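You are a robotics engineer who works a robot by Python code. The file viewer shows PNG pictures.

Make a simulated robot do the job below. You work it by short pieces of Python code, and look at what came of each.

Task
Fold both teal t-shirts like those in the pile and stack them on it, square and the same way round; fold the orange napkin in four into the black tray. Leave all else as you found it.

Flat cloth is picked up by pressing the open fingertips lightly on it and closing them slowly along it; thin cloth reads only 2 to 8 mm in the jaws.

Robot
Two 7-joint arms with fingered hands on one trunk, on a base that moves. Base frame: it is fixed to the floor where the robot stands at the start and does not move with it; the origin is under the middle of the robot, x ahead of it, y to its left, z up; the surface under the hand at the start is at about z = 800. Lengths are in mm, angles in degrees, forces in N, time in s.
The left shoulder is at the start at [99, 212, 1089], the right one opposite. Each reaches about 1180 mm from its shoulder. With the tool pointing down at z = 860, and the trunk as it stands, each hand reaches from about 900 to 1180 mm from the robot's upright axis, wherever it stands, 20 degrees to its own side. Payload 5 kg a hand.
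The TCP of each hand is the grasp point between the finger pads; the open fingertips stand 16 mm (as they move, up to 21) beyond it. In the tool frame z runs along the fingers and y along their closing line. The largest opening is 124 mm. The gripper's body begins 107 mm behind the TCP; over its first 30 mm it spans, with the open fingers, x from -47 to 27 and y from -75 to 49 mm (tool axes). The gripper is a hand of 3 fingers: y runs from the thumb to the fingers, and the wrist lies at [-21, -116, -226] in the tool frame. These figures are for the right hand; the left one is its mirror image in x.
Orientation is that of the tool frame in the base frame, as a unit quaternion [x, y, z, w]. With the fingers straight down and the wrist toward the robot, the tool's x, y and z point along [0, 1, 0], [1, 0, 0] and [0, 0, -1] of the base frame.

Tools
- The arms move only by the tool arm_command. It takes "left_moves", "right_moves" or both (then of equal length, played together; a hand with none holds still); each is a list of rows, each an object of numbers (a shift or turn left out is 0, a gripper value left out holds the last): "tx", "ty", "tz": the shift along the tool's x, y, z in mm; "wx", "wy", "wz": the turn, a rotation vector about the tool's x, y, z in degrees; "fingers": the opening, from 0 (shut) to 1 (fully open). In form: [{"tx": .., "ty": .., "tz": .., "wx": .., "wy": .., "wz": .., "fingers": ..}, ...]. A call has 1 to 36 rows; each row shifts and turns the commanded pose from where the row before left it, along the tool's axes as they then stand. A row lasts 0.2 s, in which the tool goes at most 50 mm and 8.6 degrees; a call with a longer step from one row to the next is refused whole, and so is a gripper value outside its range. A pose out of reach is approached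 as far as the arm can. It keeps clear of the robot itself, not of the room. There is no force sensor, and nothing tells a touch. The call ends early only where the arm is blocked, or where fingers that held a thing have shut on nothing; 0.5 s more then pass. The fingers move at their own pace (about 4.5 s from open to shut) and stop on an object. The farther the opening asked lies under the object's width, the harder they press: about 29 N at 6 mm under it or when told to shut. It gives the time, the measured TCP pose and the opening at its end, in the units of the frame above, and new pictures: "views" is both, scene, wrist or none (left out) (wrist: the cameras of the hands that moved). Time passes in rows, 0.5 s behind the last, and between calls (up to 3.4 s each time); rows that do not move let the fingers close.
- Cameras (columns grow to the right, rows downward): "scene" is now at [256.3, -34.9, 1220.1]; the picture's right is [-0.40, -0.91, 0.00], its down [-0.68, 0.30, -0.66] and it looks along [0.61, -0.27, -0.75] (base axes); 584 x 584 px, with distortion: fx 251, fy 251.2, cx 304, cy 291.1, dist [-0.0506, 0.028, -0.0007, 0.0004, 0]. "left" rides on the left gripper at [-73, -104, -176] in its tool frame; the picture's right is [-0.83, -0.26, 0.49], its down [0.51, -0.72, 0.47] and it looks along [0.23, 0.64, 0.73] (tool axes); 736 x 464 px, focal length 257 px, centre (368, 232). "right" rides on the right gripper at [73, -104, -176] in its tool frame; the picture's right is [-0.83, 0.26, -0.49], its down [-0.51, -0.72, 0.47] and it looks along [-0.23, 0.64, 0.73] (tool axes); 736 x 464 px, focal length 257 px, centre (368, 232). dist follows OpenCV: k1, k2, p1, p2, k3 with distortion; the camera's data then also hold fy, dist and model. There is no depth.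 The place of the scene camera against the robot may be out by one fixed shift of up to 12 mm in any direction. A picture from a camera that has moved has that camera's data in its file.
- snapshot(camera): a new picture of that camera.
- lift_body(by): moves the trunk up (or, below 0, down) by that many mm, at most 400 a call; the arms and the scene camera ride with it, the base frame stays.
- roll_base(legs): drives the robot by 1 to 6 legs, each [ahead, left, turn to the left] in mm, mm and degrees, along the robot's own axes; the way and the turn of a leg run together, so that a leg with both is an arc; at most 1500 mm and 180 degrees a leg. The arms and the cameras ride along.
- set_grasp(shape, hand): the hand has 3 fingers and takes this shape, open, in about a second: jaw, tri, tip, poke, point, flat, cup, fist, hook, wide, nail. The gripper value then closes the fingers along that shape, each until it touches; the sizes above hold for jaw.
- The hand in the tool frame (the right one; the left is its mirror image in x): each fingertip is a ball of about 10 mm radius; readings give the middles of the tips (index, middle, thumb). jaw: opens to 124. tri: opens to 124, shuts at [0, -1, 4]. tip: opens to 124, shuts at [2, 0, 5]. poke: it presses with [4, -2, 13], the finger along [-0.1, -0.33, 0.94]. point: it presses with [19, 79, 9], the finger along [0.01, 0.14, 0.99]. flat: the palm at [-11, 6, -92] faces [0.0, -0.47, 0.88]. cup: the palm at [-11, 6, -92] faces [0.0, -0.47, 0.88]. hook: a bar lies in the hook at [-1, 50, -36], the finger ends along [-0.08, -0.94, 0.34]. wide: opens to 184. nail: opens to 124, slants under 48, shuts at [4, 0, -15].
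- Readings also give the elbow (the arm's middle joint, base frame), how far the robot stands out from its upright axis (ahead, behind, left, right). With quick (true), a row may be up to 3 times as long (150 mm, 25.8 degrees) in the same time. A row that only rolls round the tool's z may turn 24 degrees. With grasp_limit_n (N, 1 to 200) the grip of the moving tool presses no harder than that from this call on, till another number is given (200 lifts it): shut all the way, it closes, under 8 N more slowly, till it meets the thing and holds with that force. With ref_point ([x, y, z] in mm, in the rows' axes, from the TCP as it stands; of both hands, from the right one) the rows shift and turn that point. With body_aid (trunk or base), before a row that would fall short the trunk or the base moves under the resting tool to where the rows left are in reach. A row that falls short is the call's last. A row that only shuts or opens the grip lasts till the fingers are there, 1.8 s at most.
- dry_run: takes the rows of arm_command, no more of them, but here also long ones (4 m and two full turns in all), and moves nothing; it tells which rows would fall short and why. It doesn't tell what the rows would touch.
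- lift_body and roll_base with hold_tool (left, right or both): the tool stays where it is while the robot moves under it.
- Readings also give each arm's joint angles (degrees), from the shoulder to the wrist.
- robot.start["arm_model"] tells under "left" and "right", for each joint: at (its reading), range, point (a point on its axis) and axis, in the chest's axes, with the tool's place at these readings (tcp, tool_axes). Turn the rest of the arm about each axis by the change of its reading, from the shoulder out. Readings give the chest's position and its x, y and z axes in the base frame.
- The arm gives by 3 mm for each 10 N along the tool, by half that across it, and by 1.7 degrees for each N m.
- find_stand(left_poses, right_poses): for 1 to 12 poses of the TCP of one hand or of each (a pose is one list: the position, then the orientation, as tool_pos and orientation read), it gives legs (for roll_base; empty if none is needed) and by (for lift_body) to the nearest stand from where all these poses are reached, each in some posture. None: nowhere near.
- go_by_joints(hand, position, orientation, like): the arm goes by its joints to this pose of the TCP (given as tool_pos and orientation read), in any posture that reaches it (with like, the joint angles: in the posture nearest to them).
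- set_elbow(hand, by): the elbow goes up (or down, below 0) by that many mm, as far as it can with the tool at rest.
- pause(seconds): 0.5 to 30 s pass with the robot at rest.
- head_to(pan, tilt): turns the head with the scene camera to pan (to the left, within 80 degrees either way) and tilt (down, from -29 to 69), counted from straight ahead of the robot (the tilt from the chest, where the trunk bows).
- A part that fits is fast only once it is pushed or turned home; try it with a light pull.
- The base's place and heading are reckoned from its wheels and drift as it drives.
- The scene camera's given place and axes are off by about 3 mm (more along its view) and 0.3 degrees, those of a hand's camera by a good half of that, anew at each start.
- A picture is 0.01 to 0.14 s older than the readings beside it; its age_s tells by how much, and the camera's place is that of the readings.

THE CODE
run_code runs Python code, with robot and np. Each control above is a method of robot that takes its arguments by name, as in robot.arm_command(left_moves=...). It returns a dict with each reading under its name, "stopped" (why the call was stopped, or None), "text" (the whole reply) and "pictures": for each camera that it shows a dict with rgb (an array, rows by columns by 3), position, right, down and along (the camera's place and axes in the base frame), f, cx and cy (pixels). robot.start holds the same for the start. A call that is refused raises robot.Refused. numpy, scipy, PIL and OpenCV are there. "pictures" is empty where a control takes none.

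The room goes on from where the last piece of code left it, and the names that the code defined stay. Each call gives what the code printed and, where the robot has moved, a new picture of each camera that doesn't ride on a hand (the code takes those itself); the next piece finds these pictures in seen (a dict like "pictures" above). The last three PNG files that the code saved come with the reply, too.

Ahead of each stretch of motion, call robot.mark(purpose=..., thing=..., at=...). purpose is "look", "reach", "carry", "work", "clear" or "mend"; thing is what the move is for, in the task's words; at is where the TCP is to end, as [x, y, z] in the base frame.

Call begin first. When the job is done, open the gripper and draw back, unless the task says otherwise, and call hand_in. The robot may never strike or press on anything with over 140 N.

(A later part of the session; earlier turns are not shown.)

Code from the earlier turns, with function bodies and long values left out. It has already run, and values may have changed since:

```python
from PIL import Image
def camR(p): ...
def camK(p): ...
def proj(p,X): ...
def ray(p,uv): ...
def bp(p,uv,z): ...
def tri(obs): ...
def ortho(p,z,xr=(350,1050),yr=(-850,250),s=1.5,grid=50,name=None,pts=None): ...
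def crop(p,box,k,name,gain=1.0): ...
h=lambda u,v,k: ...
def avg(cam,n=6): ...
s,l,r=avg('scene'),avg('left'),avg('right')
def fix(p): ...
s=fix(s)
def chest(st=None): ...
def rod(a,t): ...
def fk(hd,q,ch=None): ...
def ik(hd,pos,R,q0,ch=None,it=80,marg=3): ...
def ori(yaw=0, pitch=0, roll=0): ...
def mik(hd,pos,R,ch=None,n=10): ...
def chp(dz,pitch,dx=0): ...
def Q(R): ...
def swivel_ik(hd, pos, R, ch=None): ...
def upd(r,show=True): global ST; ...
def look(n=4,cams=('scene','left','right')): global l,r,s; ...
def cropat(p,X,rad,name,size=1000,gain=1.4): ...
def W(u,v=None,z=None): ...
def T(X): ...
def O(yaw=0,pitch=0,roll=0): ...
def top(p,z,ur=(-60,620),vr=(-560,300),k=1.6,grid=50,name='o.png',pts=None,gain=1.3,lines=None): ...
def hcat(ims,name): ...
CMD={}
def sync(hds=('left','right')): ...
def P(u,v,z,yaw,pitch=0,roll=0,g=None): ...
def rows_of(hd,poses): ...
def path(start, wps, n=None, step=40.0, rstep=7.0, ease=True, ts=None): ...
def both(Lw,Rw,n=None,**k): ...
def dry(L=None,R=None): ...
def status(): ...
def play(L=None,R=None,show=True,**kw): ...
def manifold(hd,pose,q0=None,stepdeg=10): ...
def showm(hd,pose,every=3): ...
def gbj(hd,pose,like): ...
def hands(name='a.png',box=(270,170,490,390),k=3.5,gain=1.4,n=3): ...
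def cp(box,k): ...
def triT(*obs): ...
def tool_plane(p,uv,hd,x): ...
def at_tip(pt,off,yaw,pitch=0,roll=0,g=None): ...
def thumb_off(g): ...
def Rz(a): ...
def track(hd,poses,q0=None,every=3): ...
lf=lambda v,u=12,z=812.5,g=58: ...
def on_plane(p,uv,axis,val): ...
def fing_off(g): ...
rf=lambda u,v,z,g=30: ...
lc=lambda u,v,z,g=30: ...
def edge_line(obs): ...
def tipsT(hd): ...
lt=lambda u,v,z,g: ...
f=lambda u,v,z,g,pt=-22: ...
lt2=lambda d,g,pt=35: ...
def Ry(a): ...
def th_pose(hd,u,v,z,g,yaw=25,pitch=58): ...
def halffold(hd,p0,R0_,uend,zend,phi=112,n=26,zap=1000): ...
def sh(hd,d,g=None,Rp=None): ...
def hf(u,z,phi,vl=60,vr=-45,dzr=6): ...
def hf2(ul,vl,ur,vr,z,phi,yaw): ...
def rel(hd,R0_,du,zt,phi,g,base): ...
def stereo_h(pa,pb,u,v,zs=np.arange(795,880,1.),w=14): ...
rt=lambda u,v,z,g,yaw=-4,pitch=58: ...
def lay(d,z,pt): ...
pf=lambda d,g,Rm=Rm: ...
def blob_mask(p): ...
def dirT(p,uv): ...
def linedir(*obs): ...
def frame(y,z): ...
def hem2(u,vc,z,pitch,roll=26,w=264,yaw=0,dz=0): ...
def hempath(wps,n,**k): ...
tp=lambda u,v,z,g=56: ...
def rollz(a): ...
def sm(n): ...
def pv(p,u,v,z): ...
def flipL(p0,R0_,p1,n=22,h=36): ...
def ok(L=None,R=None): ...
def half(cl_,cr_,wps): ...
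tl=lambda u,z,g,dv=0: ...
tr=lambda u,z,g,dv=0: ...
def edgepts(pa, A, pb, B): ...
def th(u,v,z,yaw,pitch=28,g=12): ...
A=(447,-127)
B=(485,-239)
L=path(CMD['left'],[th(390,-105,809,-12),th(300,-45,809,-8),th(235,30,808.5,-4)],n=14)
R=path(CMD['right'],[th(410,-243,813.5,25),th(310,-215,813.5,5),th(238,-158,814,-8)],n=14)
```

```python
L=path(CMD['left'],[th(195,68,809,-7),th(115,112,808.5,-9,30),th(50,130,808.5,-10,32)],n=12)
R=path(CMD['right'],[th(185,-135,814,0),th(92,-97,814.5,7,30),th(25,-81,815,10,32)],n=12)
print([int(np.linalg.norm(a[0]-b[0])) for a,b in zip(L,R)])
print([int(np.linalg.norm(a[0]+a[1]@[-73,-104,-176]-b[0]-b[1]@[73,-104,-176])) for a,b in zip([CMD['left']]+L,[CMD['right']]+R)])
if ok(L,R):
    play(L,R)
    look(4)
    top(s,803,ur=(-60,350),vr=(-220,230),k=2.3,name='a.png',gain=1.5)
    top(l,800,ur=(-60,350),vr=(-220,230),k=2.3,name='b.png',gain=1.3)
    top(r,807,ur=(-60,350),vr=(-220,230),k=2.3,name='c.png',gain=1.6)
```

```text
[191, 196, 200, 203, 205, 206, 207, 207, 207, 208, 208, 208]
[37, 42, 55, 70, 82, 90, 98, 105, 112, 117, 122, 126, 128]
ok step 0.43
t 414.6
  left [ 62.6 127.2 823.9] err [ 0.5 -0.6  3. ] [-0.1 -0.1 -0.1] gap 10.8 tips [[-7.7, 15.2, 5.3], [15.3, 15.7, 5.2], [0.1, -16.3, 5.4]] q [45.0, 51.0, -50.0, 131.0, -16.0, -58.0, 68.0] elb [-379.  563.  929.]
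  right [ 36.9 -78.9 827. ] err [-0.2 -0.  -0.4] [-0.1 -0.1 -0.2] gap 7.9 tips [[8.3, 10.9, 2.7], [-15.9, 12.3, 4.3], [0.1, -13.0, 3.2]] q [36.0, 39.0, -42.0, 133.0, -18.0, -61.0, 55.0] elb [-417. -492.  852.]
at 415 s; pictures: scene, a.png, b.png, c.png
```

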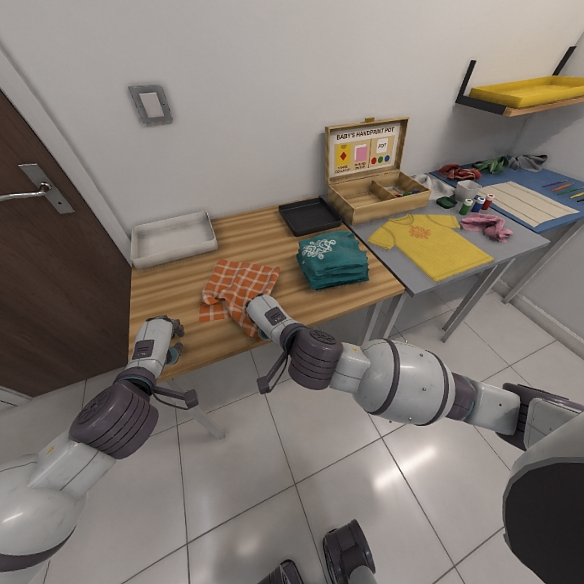

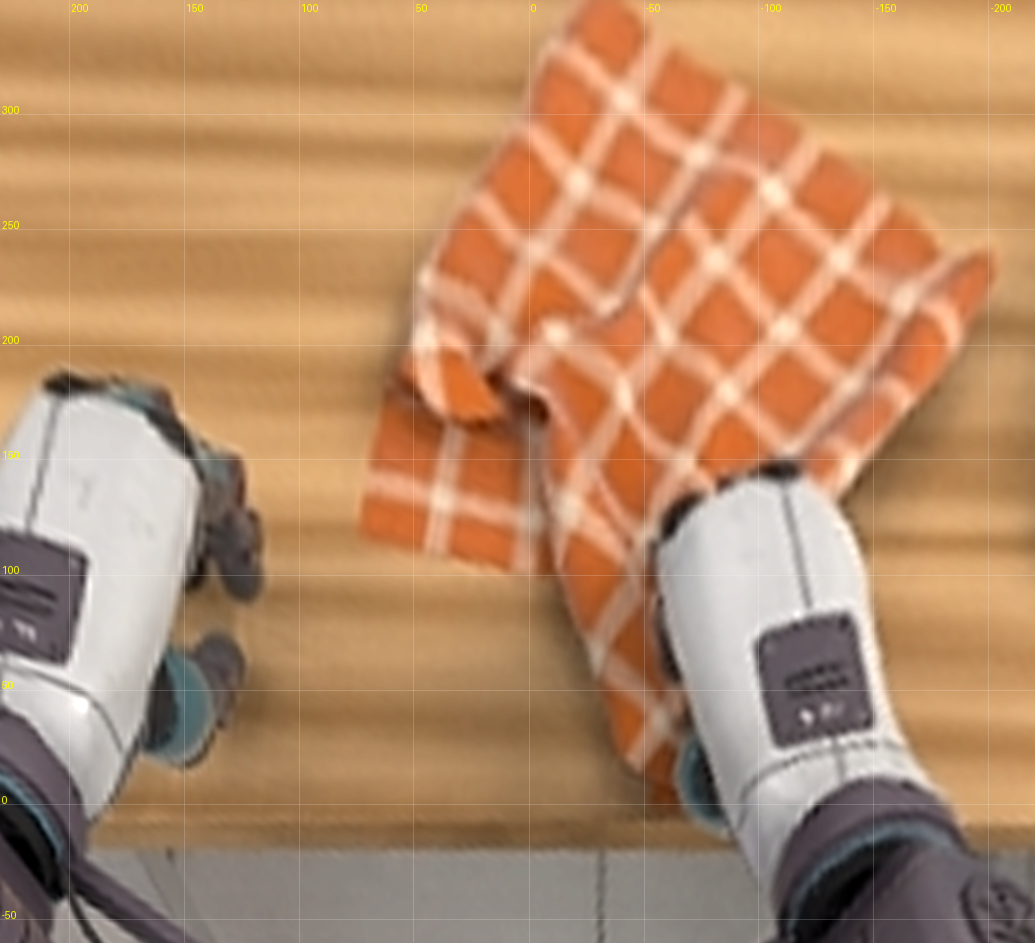

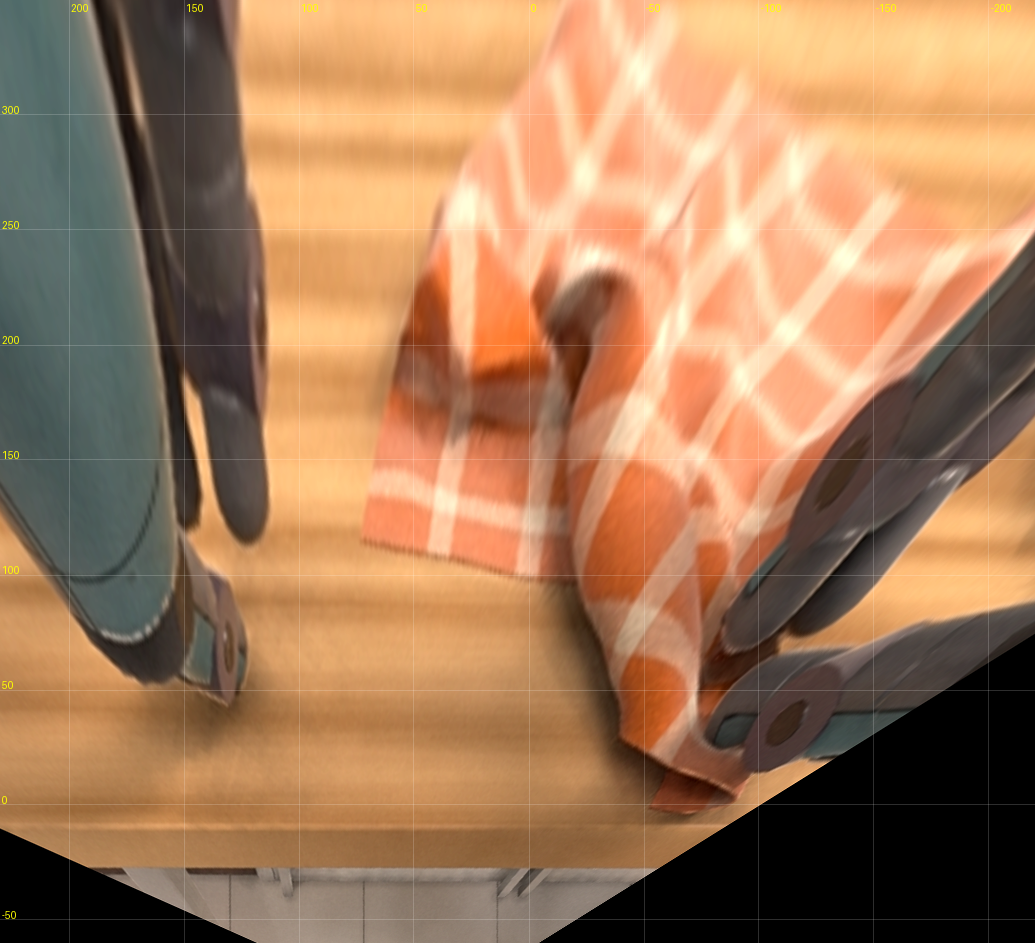

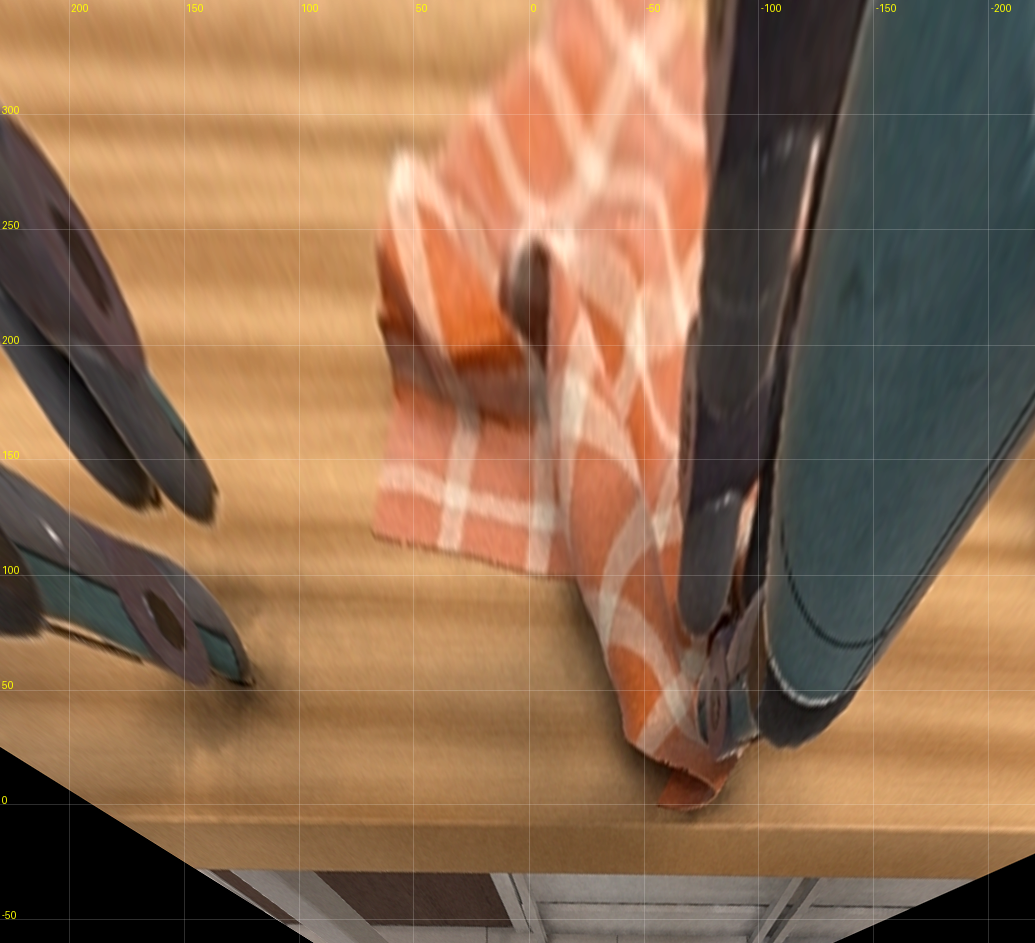

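```python
import inspect
look(6)
top(s,802,ur=(-80,420),vr=(-280,220),k=2.0,name='o.png')
Image.fromarray(l['rgb']).resize((1472,928)).save('l.png');Image.fromarray(r['rgb']).resize((1472,928)).save('r.png')
status()
```

```text
left [ 62.6 127.2 823.9] err [ 0.5 -0.6  3. ] [-0.1 -0.1 -0.1] gap 10.8 tips [[-7.7, 15.2, 5.3], [15.3, 15.7, 5.2], [0.1, -16.3, 5.4]] q [45.0, 51.0, -50.0, 131.0, -16.0, -58.0, 68.0] elb [-379.  563.  929.]
  right [ 36.9 -78.9 827. ] err [-0.2 -0.  -0.4] [-0.1 -0.1 -0.2] gap 7.9 tips [[8.3, 10.9, 2.7], [-15.9, 12.3, 4.3], [0.1, -13.0, 3.2]] q [36.0, 39.0, -42.0, 133.0, -18.0, -61.0, 55.0] elb [-417. -492.  852.]
at 415 s; pictures: o.png, l.png, r.png
```

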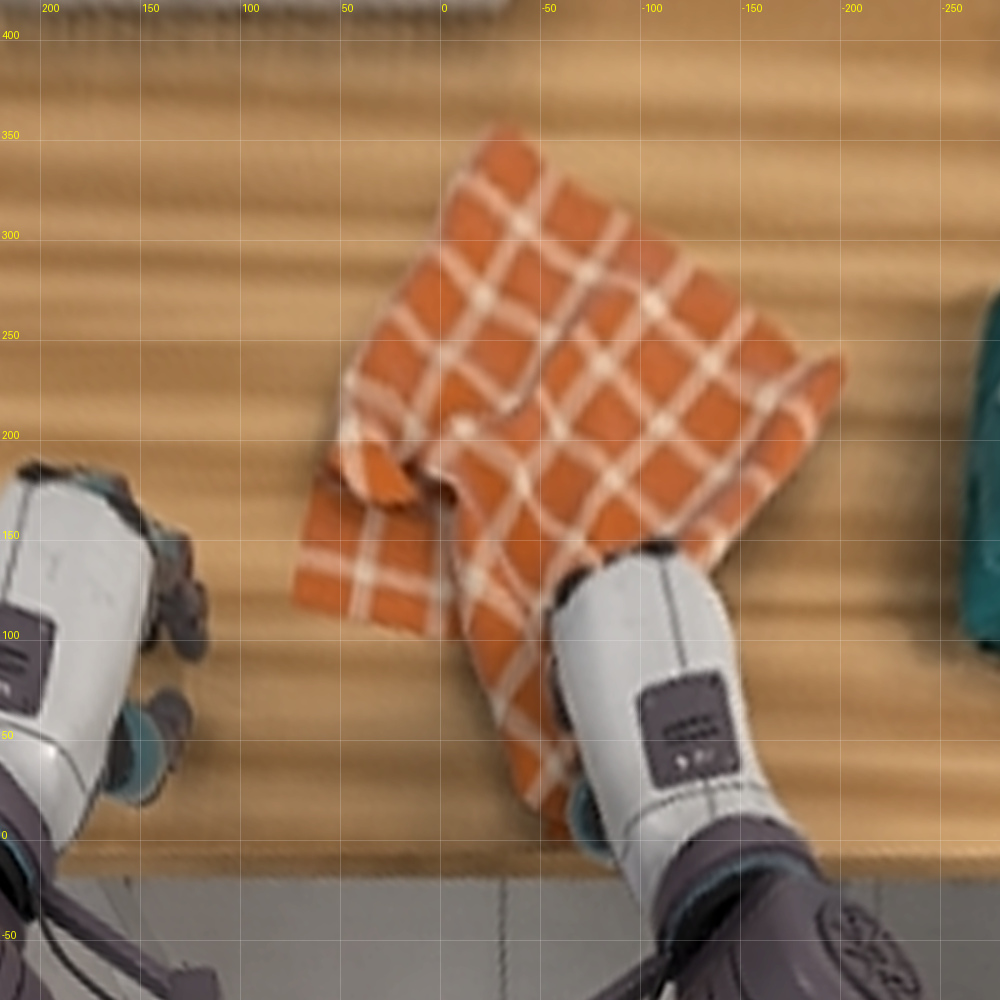

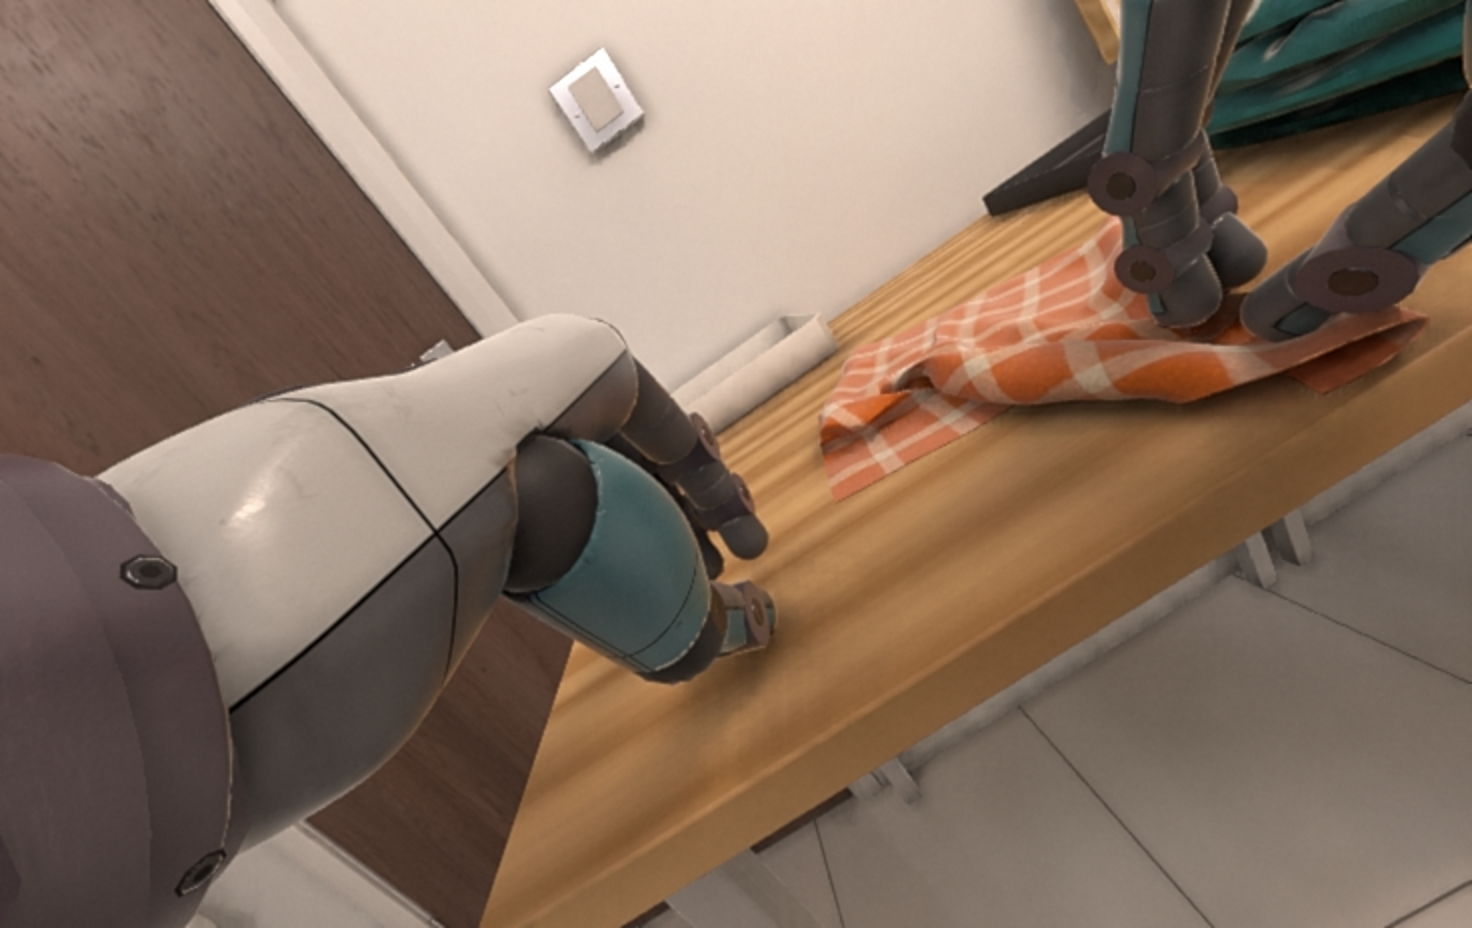

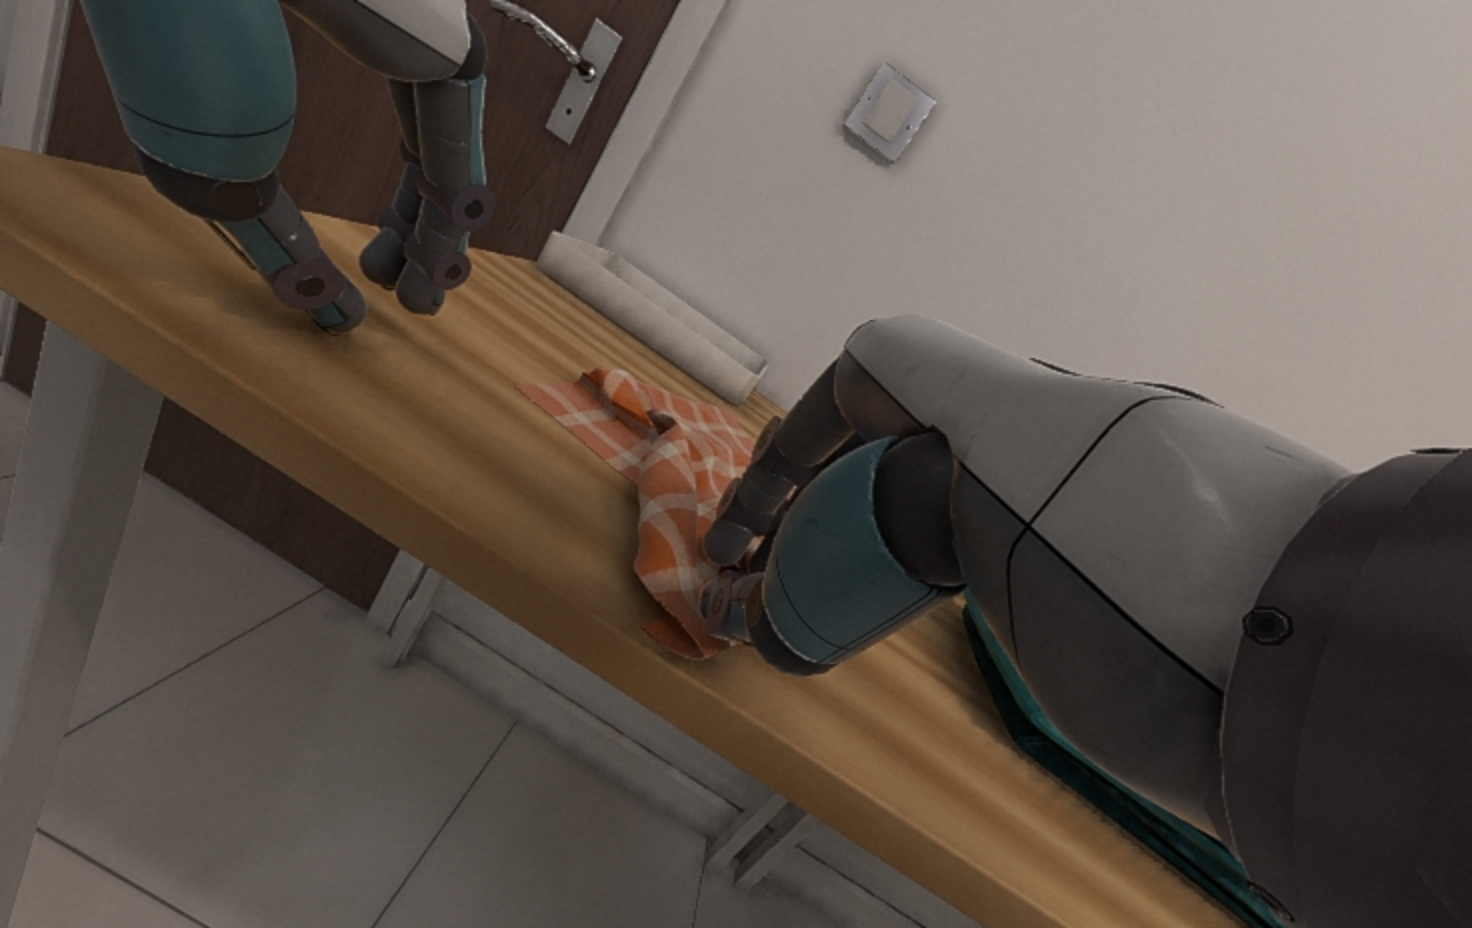

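```python
crop(l,(400,90,736,270),4.4,'l.png',1.3)
crop(r,(240,160,420,350),5.5,'r.png',1.9)
crop(s,tuple(int(x) for x in (proj(s,W([380,130,802]))[0]-30,proj(s,W([380,-100,802]))[1]-30,proj(s,W([0,-200,802]))[0]+30,proj(s,W([-30,100,802]))[1]+20)),5,'o.png',1.3)
f2=lambda x,y:(x/2,y/2)
print(triT((l,f2(1322,393)),(r,f2(642,625))),triT((l,f2(1185,403)),(r,f2(635,570))),triT((l,f2(1428,320)),(r,f2(700,658))),triT((l,f2(836,499)),(r,f2(516,386))))
```

```text
(array([  3.9, -55.8, 800.5]), [7.0, 5.4]) (array([ 34.3, -43.2, 799.7]), [4.8, 4.0]) (array([ -5.3, -77.9, 809.6]), [6.3, 4.6]) (array([126.6,  71.2, 799.7]), [3.4, 3.2])
at 415 s; pictures: l.png, r.png, o.png
```

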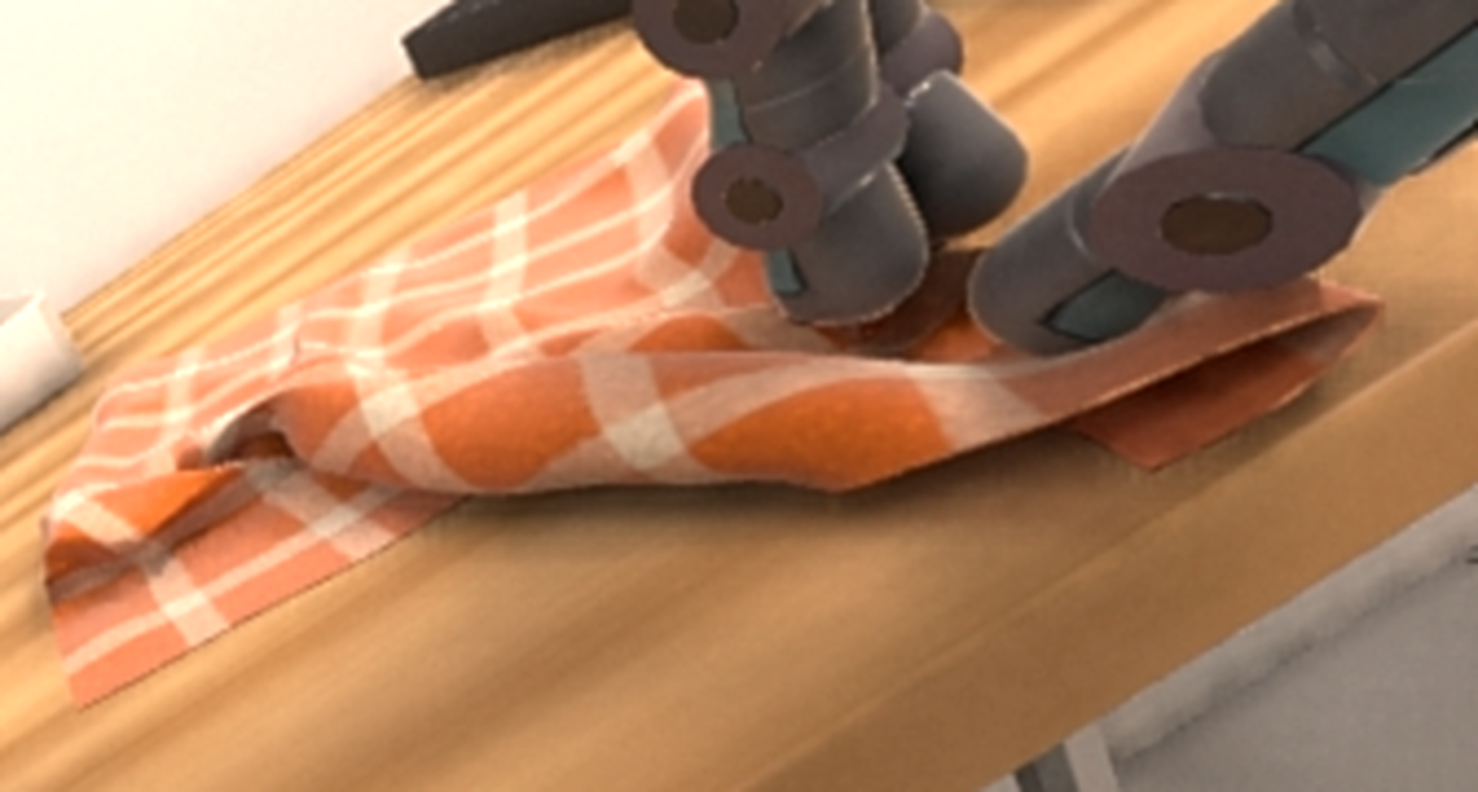

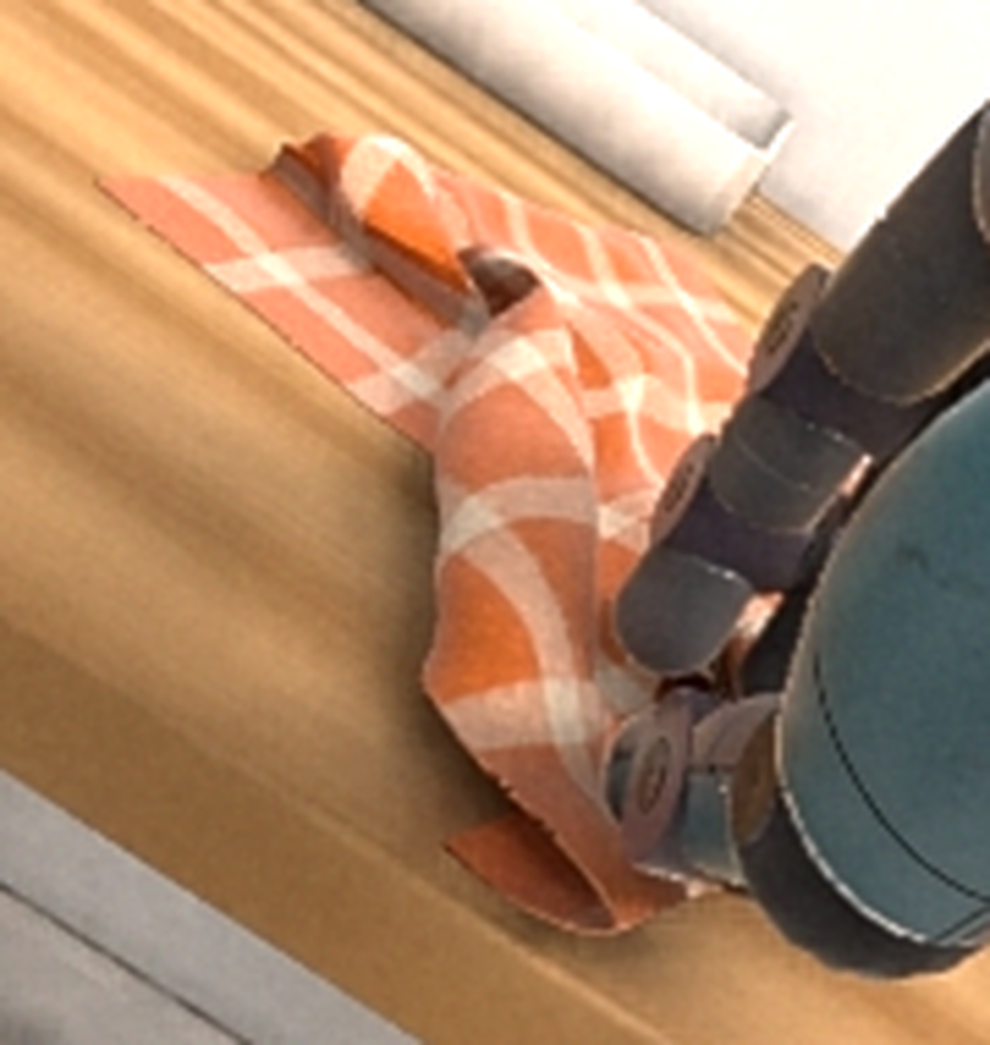

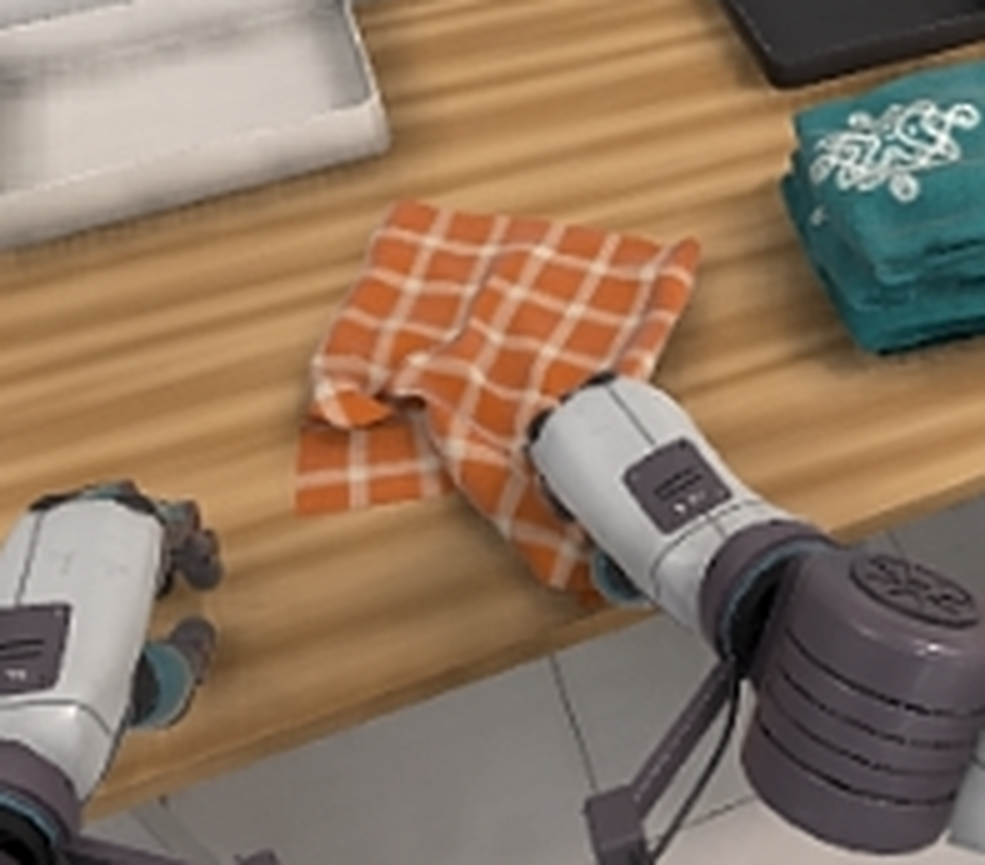

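```python
L=path(CMD['left'],[P(80,112,846,-22,24,g=28),P(132,42,846,-80,0,g=28)])
print(len(L))
if ok(L):
    robot.mark(purpose='reach',thing='orange napkin, near-left corner',at=W([132,42,818]).round().tolist())
    play(L)
look(5)
hcat([top(s,802,ur=(30,250),vr=(-70,150),k=3.2,grid=20,name=None),top(l,800,ur=(30,250),vr=(-70,150),k=3.2,grid=20,name=None)],'o.png')
Image.fromarray(l['rgb']).resize((1472,928)).save('l.png')
```

```text
14
ok step 0.71
t 417.8
  left [132.4  41.6 846.1] err [ 0.4 -0.4  0.1] [ 0.  -0.1 -0.1] gap 26.9 tips [[-8.0, 23.2, 5.0], [14.5, 24.1, 5.5], [0.1, -25.8, 4.8]] q [93.0, 42.0, -76.0, 99.0, 89.0, -57.0, -30.0] elb [-147.  502. 1084.]
  right [ 37.2 -78.9 827.2] err [ 0.1  0.  -0.2] [-0.1  0.  -0.2] gap 7.9 tips [[8.3, 10.9, 2.7], [-15.9, 12.3, 4.3], [0.1, -13.0, 3.2]] q [36.0, 39.0, -42.0, 133.0, -18.0, -61.0, 55.0] elb [-417. -492.  852.]
at 418 s; pictures: scene, o.png, l.png
```

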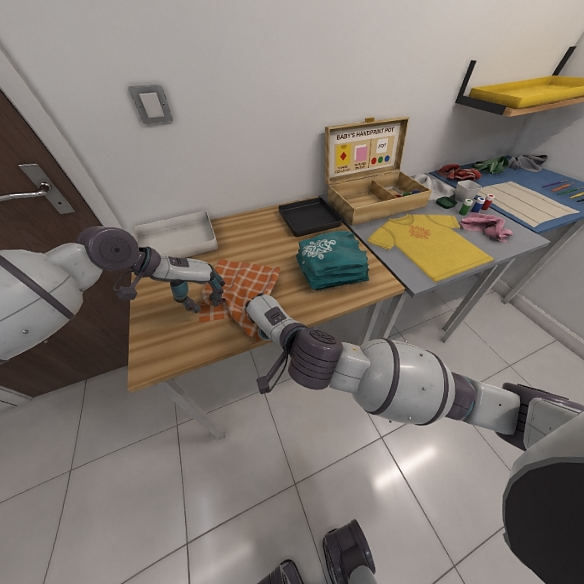

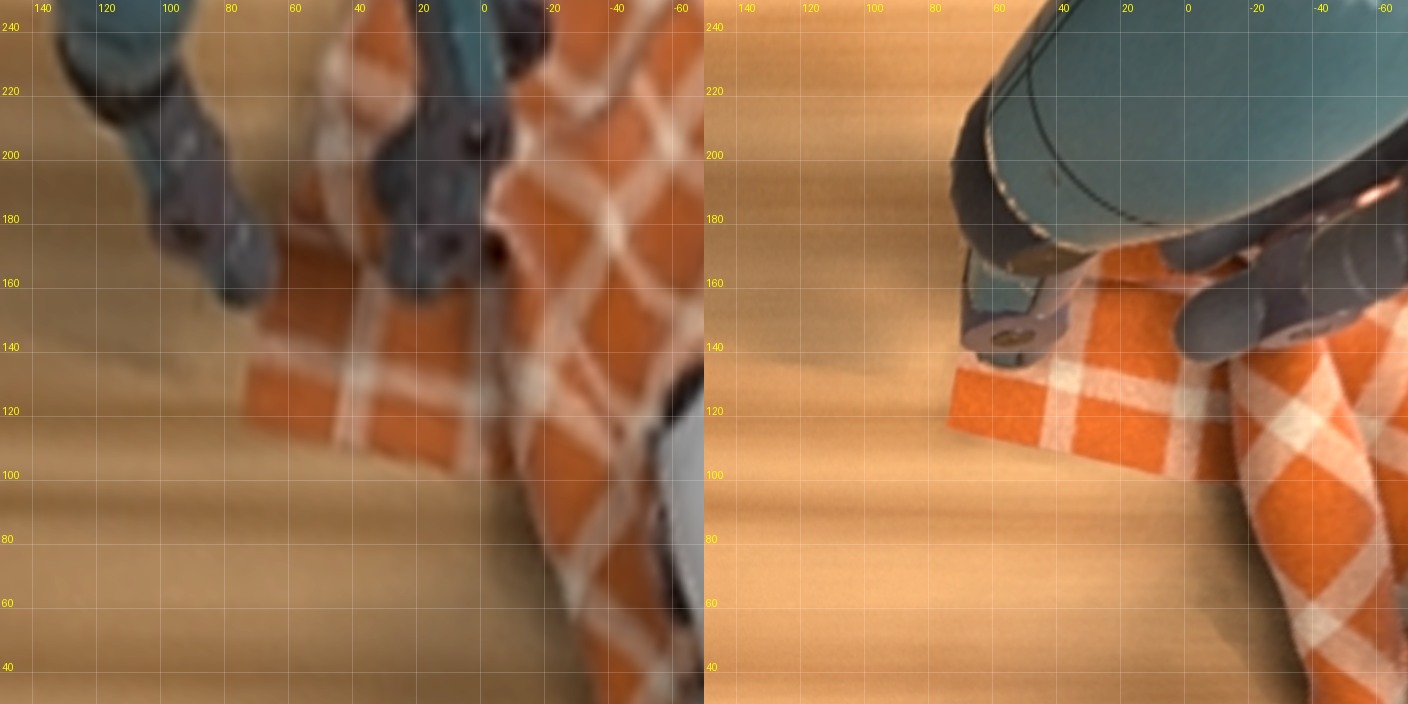

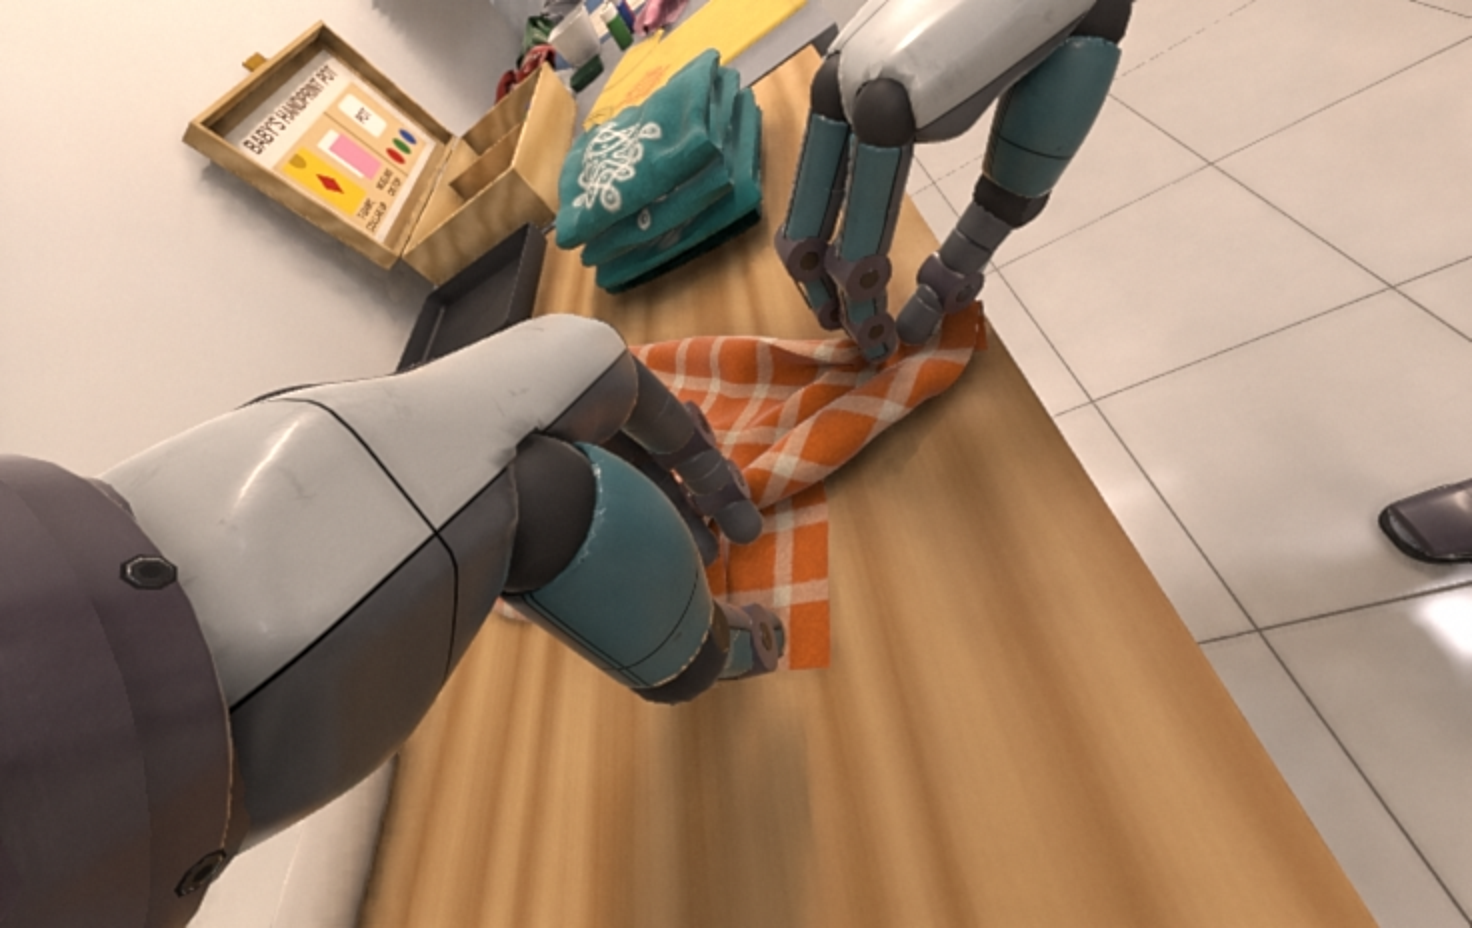

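```python
robot.mark(purpose='reach',thing='orange napkin, near-left corner',at=W([128,38,814.5]).round().tolist())
L=path(CMD['left'],[P(129,38,826,-88,g=28),P(128,38,814.5,-88,g=28)],n=5)
if ok(L): play(L)
```

```text
ok step 0.32
t 419.4
  left [128.4  37.4 816. ] err [ 0.4 -0.6  1.5] [ 0.  -0.2  0.1] gap 27.1 tips [[-8.0, 23.2, 5.0], [14.5, 24.1, 5.5], [0.3, -25.2, 3.4]] q [92.0, 40.0, -77.0, 95.0, 93.0, -58.0, -41.0] elb [-143.  490. 1070.]
  right [ 37.  -79.  827.2] err [-0.1 -0.1 -0.2] [-0.1 -0.1 -0.2] gap 7.9 tips [[8.3, 10.9, 2.7], [-15.9, 12.3, 4.3], [0.1, -13.0, 3.2]] q [36.0, 39.0, -42.0, 133.0, -18.0, -61.0, 55.0] elb [-417. -492.  852.]
at 419 s; pictures: scene
```

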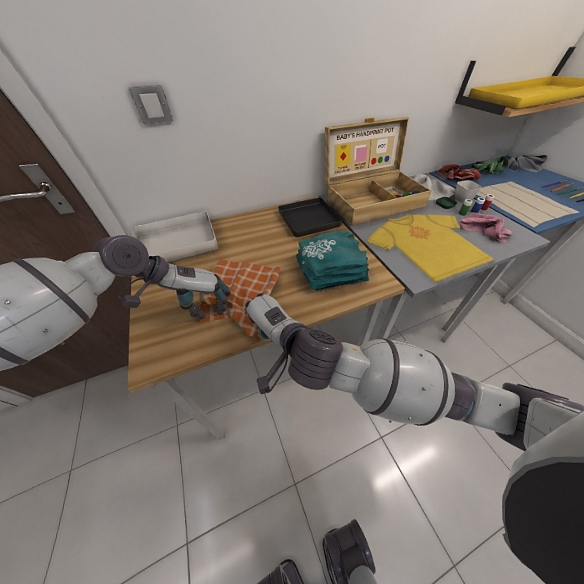

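```python
robot.mark(purpose='work',thing='orange napkin, pinch near-left corner',at=W([126,40,828]).round().tolist())
L=[P(128,38,814.5,-88,g=g) for g in (23,18,13,8,3,0,0,0)]+[P(128,38,817,-88,g=0),P(127,39,822,-88,g=0),P(126,40,828,-88,g=0)]
if ok(L): play(L,grasp_limit_n=22)
look(4)
crop(l,(280,140,520,380),4,'l.png',1.2);crop(r,(180,100,420,340),4,'r.png',1.8)
```

```text
ok step 0.12
STOPPED stopped in row 11 (left hand): the held thing left the tool; the commanded pose is now the measured one
  left [127.   39.7 828.1] err [ 1.  -0.3  0.1] [-0.1 -0.2  0.3] gap 0.0 tips [[-7.9, 6.9, 5.0], [15.1, 3.5, 2.8], [0.4, -6.3, 2.2]] q [92.0, 40.0, -76.0, 96.0, 94.0, -59.0, -41.0] elb [-144.  493. 1075.]
  right [ 37.2 -79.  827.1] err [ 0.1 -0.1 -0.3] [-0.1  0.  -0.2] gap 7.9 tips [[8.3, 10.9, 2.7], [-15.9, 12.3, 4.3], [0.1, -13.7, 3.7]] q [36.0, 39.0, -42.0, 133.0, -18.0, -61.0, 55.0] elb [-417. -493.  852.]
at 423 s; pictures: scene, l.png, r.png
```

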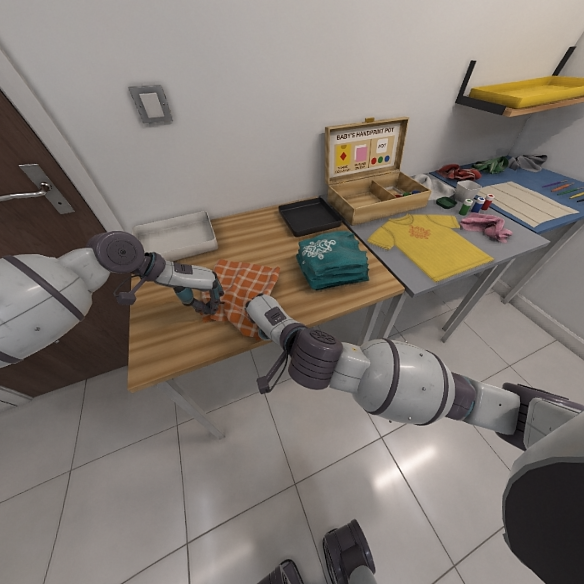

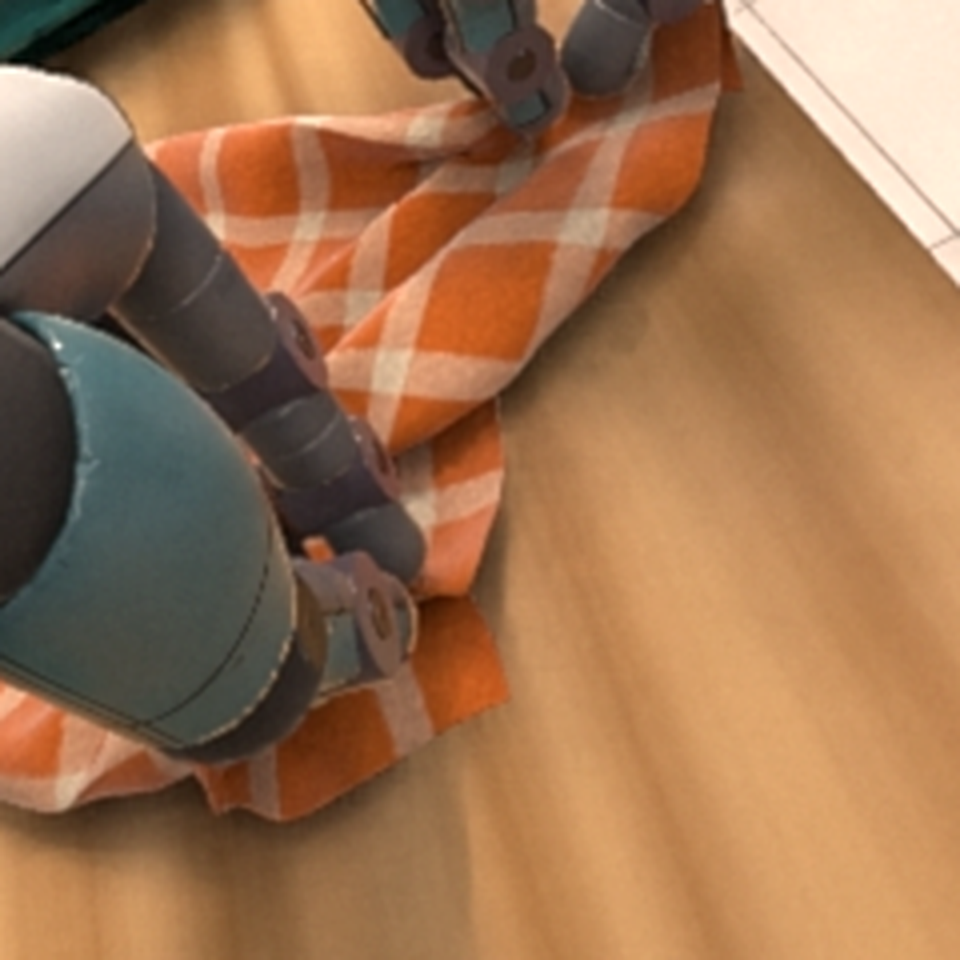

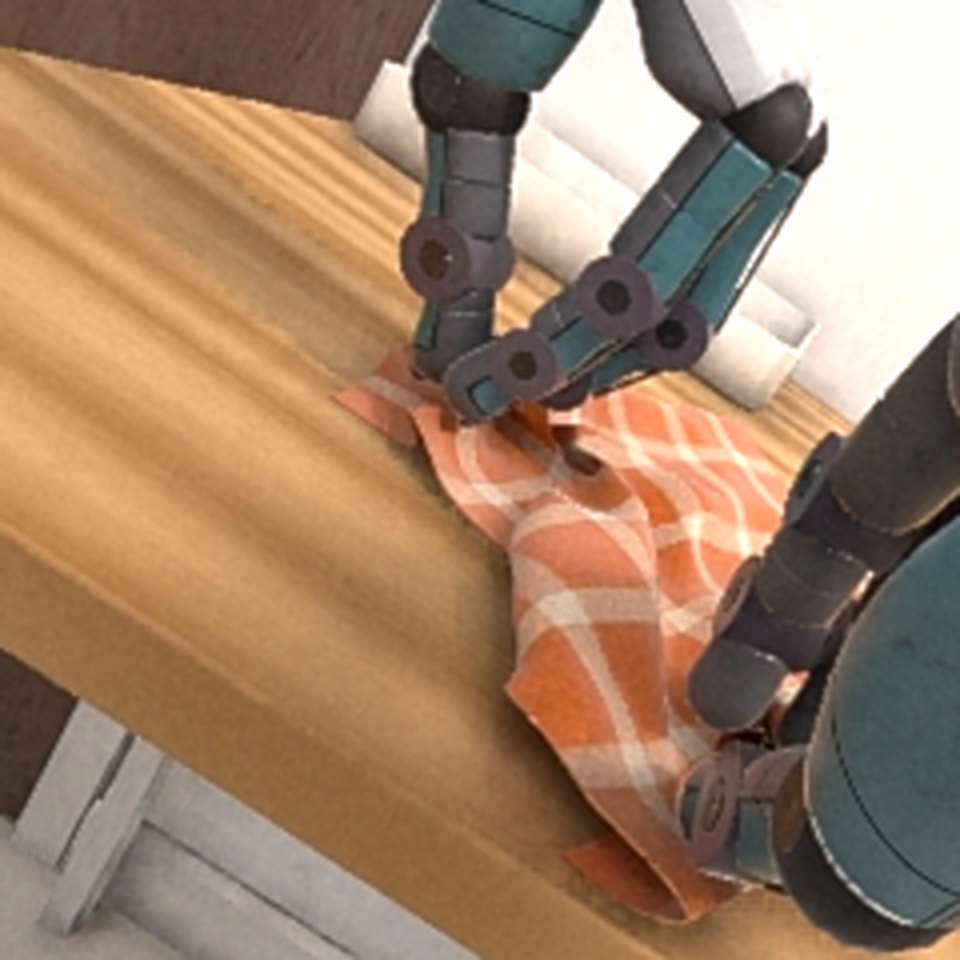

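```python
robot.mark(purpose='work',thing='orange napkin, spread near edge',at=W([25,80,828]).round().tolist())
L,R=both([P(80,66,829,-82,g=0),P(25,80,828,-75,g=0)],[th(25,-81,812.5,10,32),th(25,-81,812.5,10,32)],n=9,ts=[0,1,2])
if ok(L,R): play(L,R)
look(4)
top(s,802,ur=(-80,420),vr=(-280,220),k=2.0,name='o.png')
Image.fromarray(l['rgb']).resize((1472,928)).save('l.png');crop(r,(150,80,450,380),3.2,'r.png',1.8)
```

```text
ok step 0.3
t 425.0
  left [ 24.4  79.9 827.7] err [-0.6 -0.1 -0.3] [-0.1 -0.1 -0.1] gap 0.0 tips [[-8.3, 8.0, 5.8], [15.6, 5.0, 5.4], [-0.2, -7.8, 3.3]] q [88.0, 53.0, -77.0, 117.0, 79.0, -52.0, -16.0] elb [-219.  572. 1084.]
  right [ 36.7 -79.  826.2] err [-0.4 -0.1  1.3] [ 0.   0.  -0.1] gap 8.0 tips [[8.3, 10.9, 2.7], [-15.9, 12.3, 4.3], [0.9, -12.3, 2.7]] q [36.0, 39.0, -42.0, 133.0, -18.0, -61.0, 55.0] elb [-418. -492.  852.]
at 427 s; pictures: scene, o.png, l.png, r.png
```

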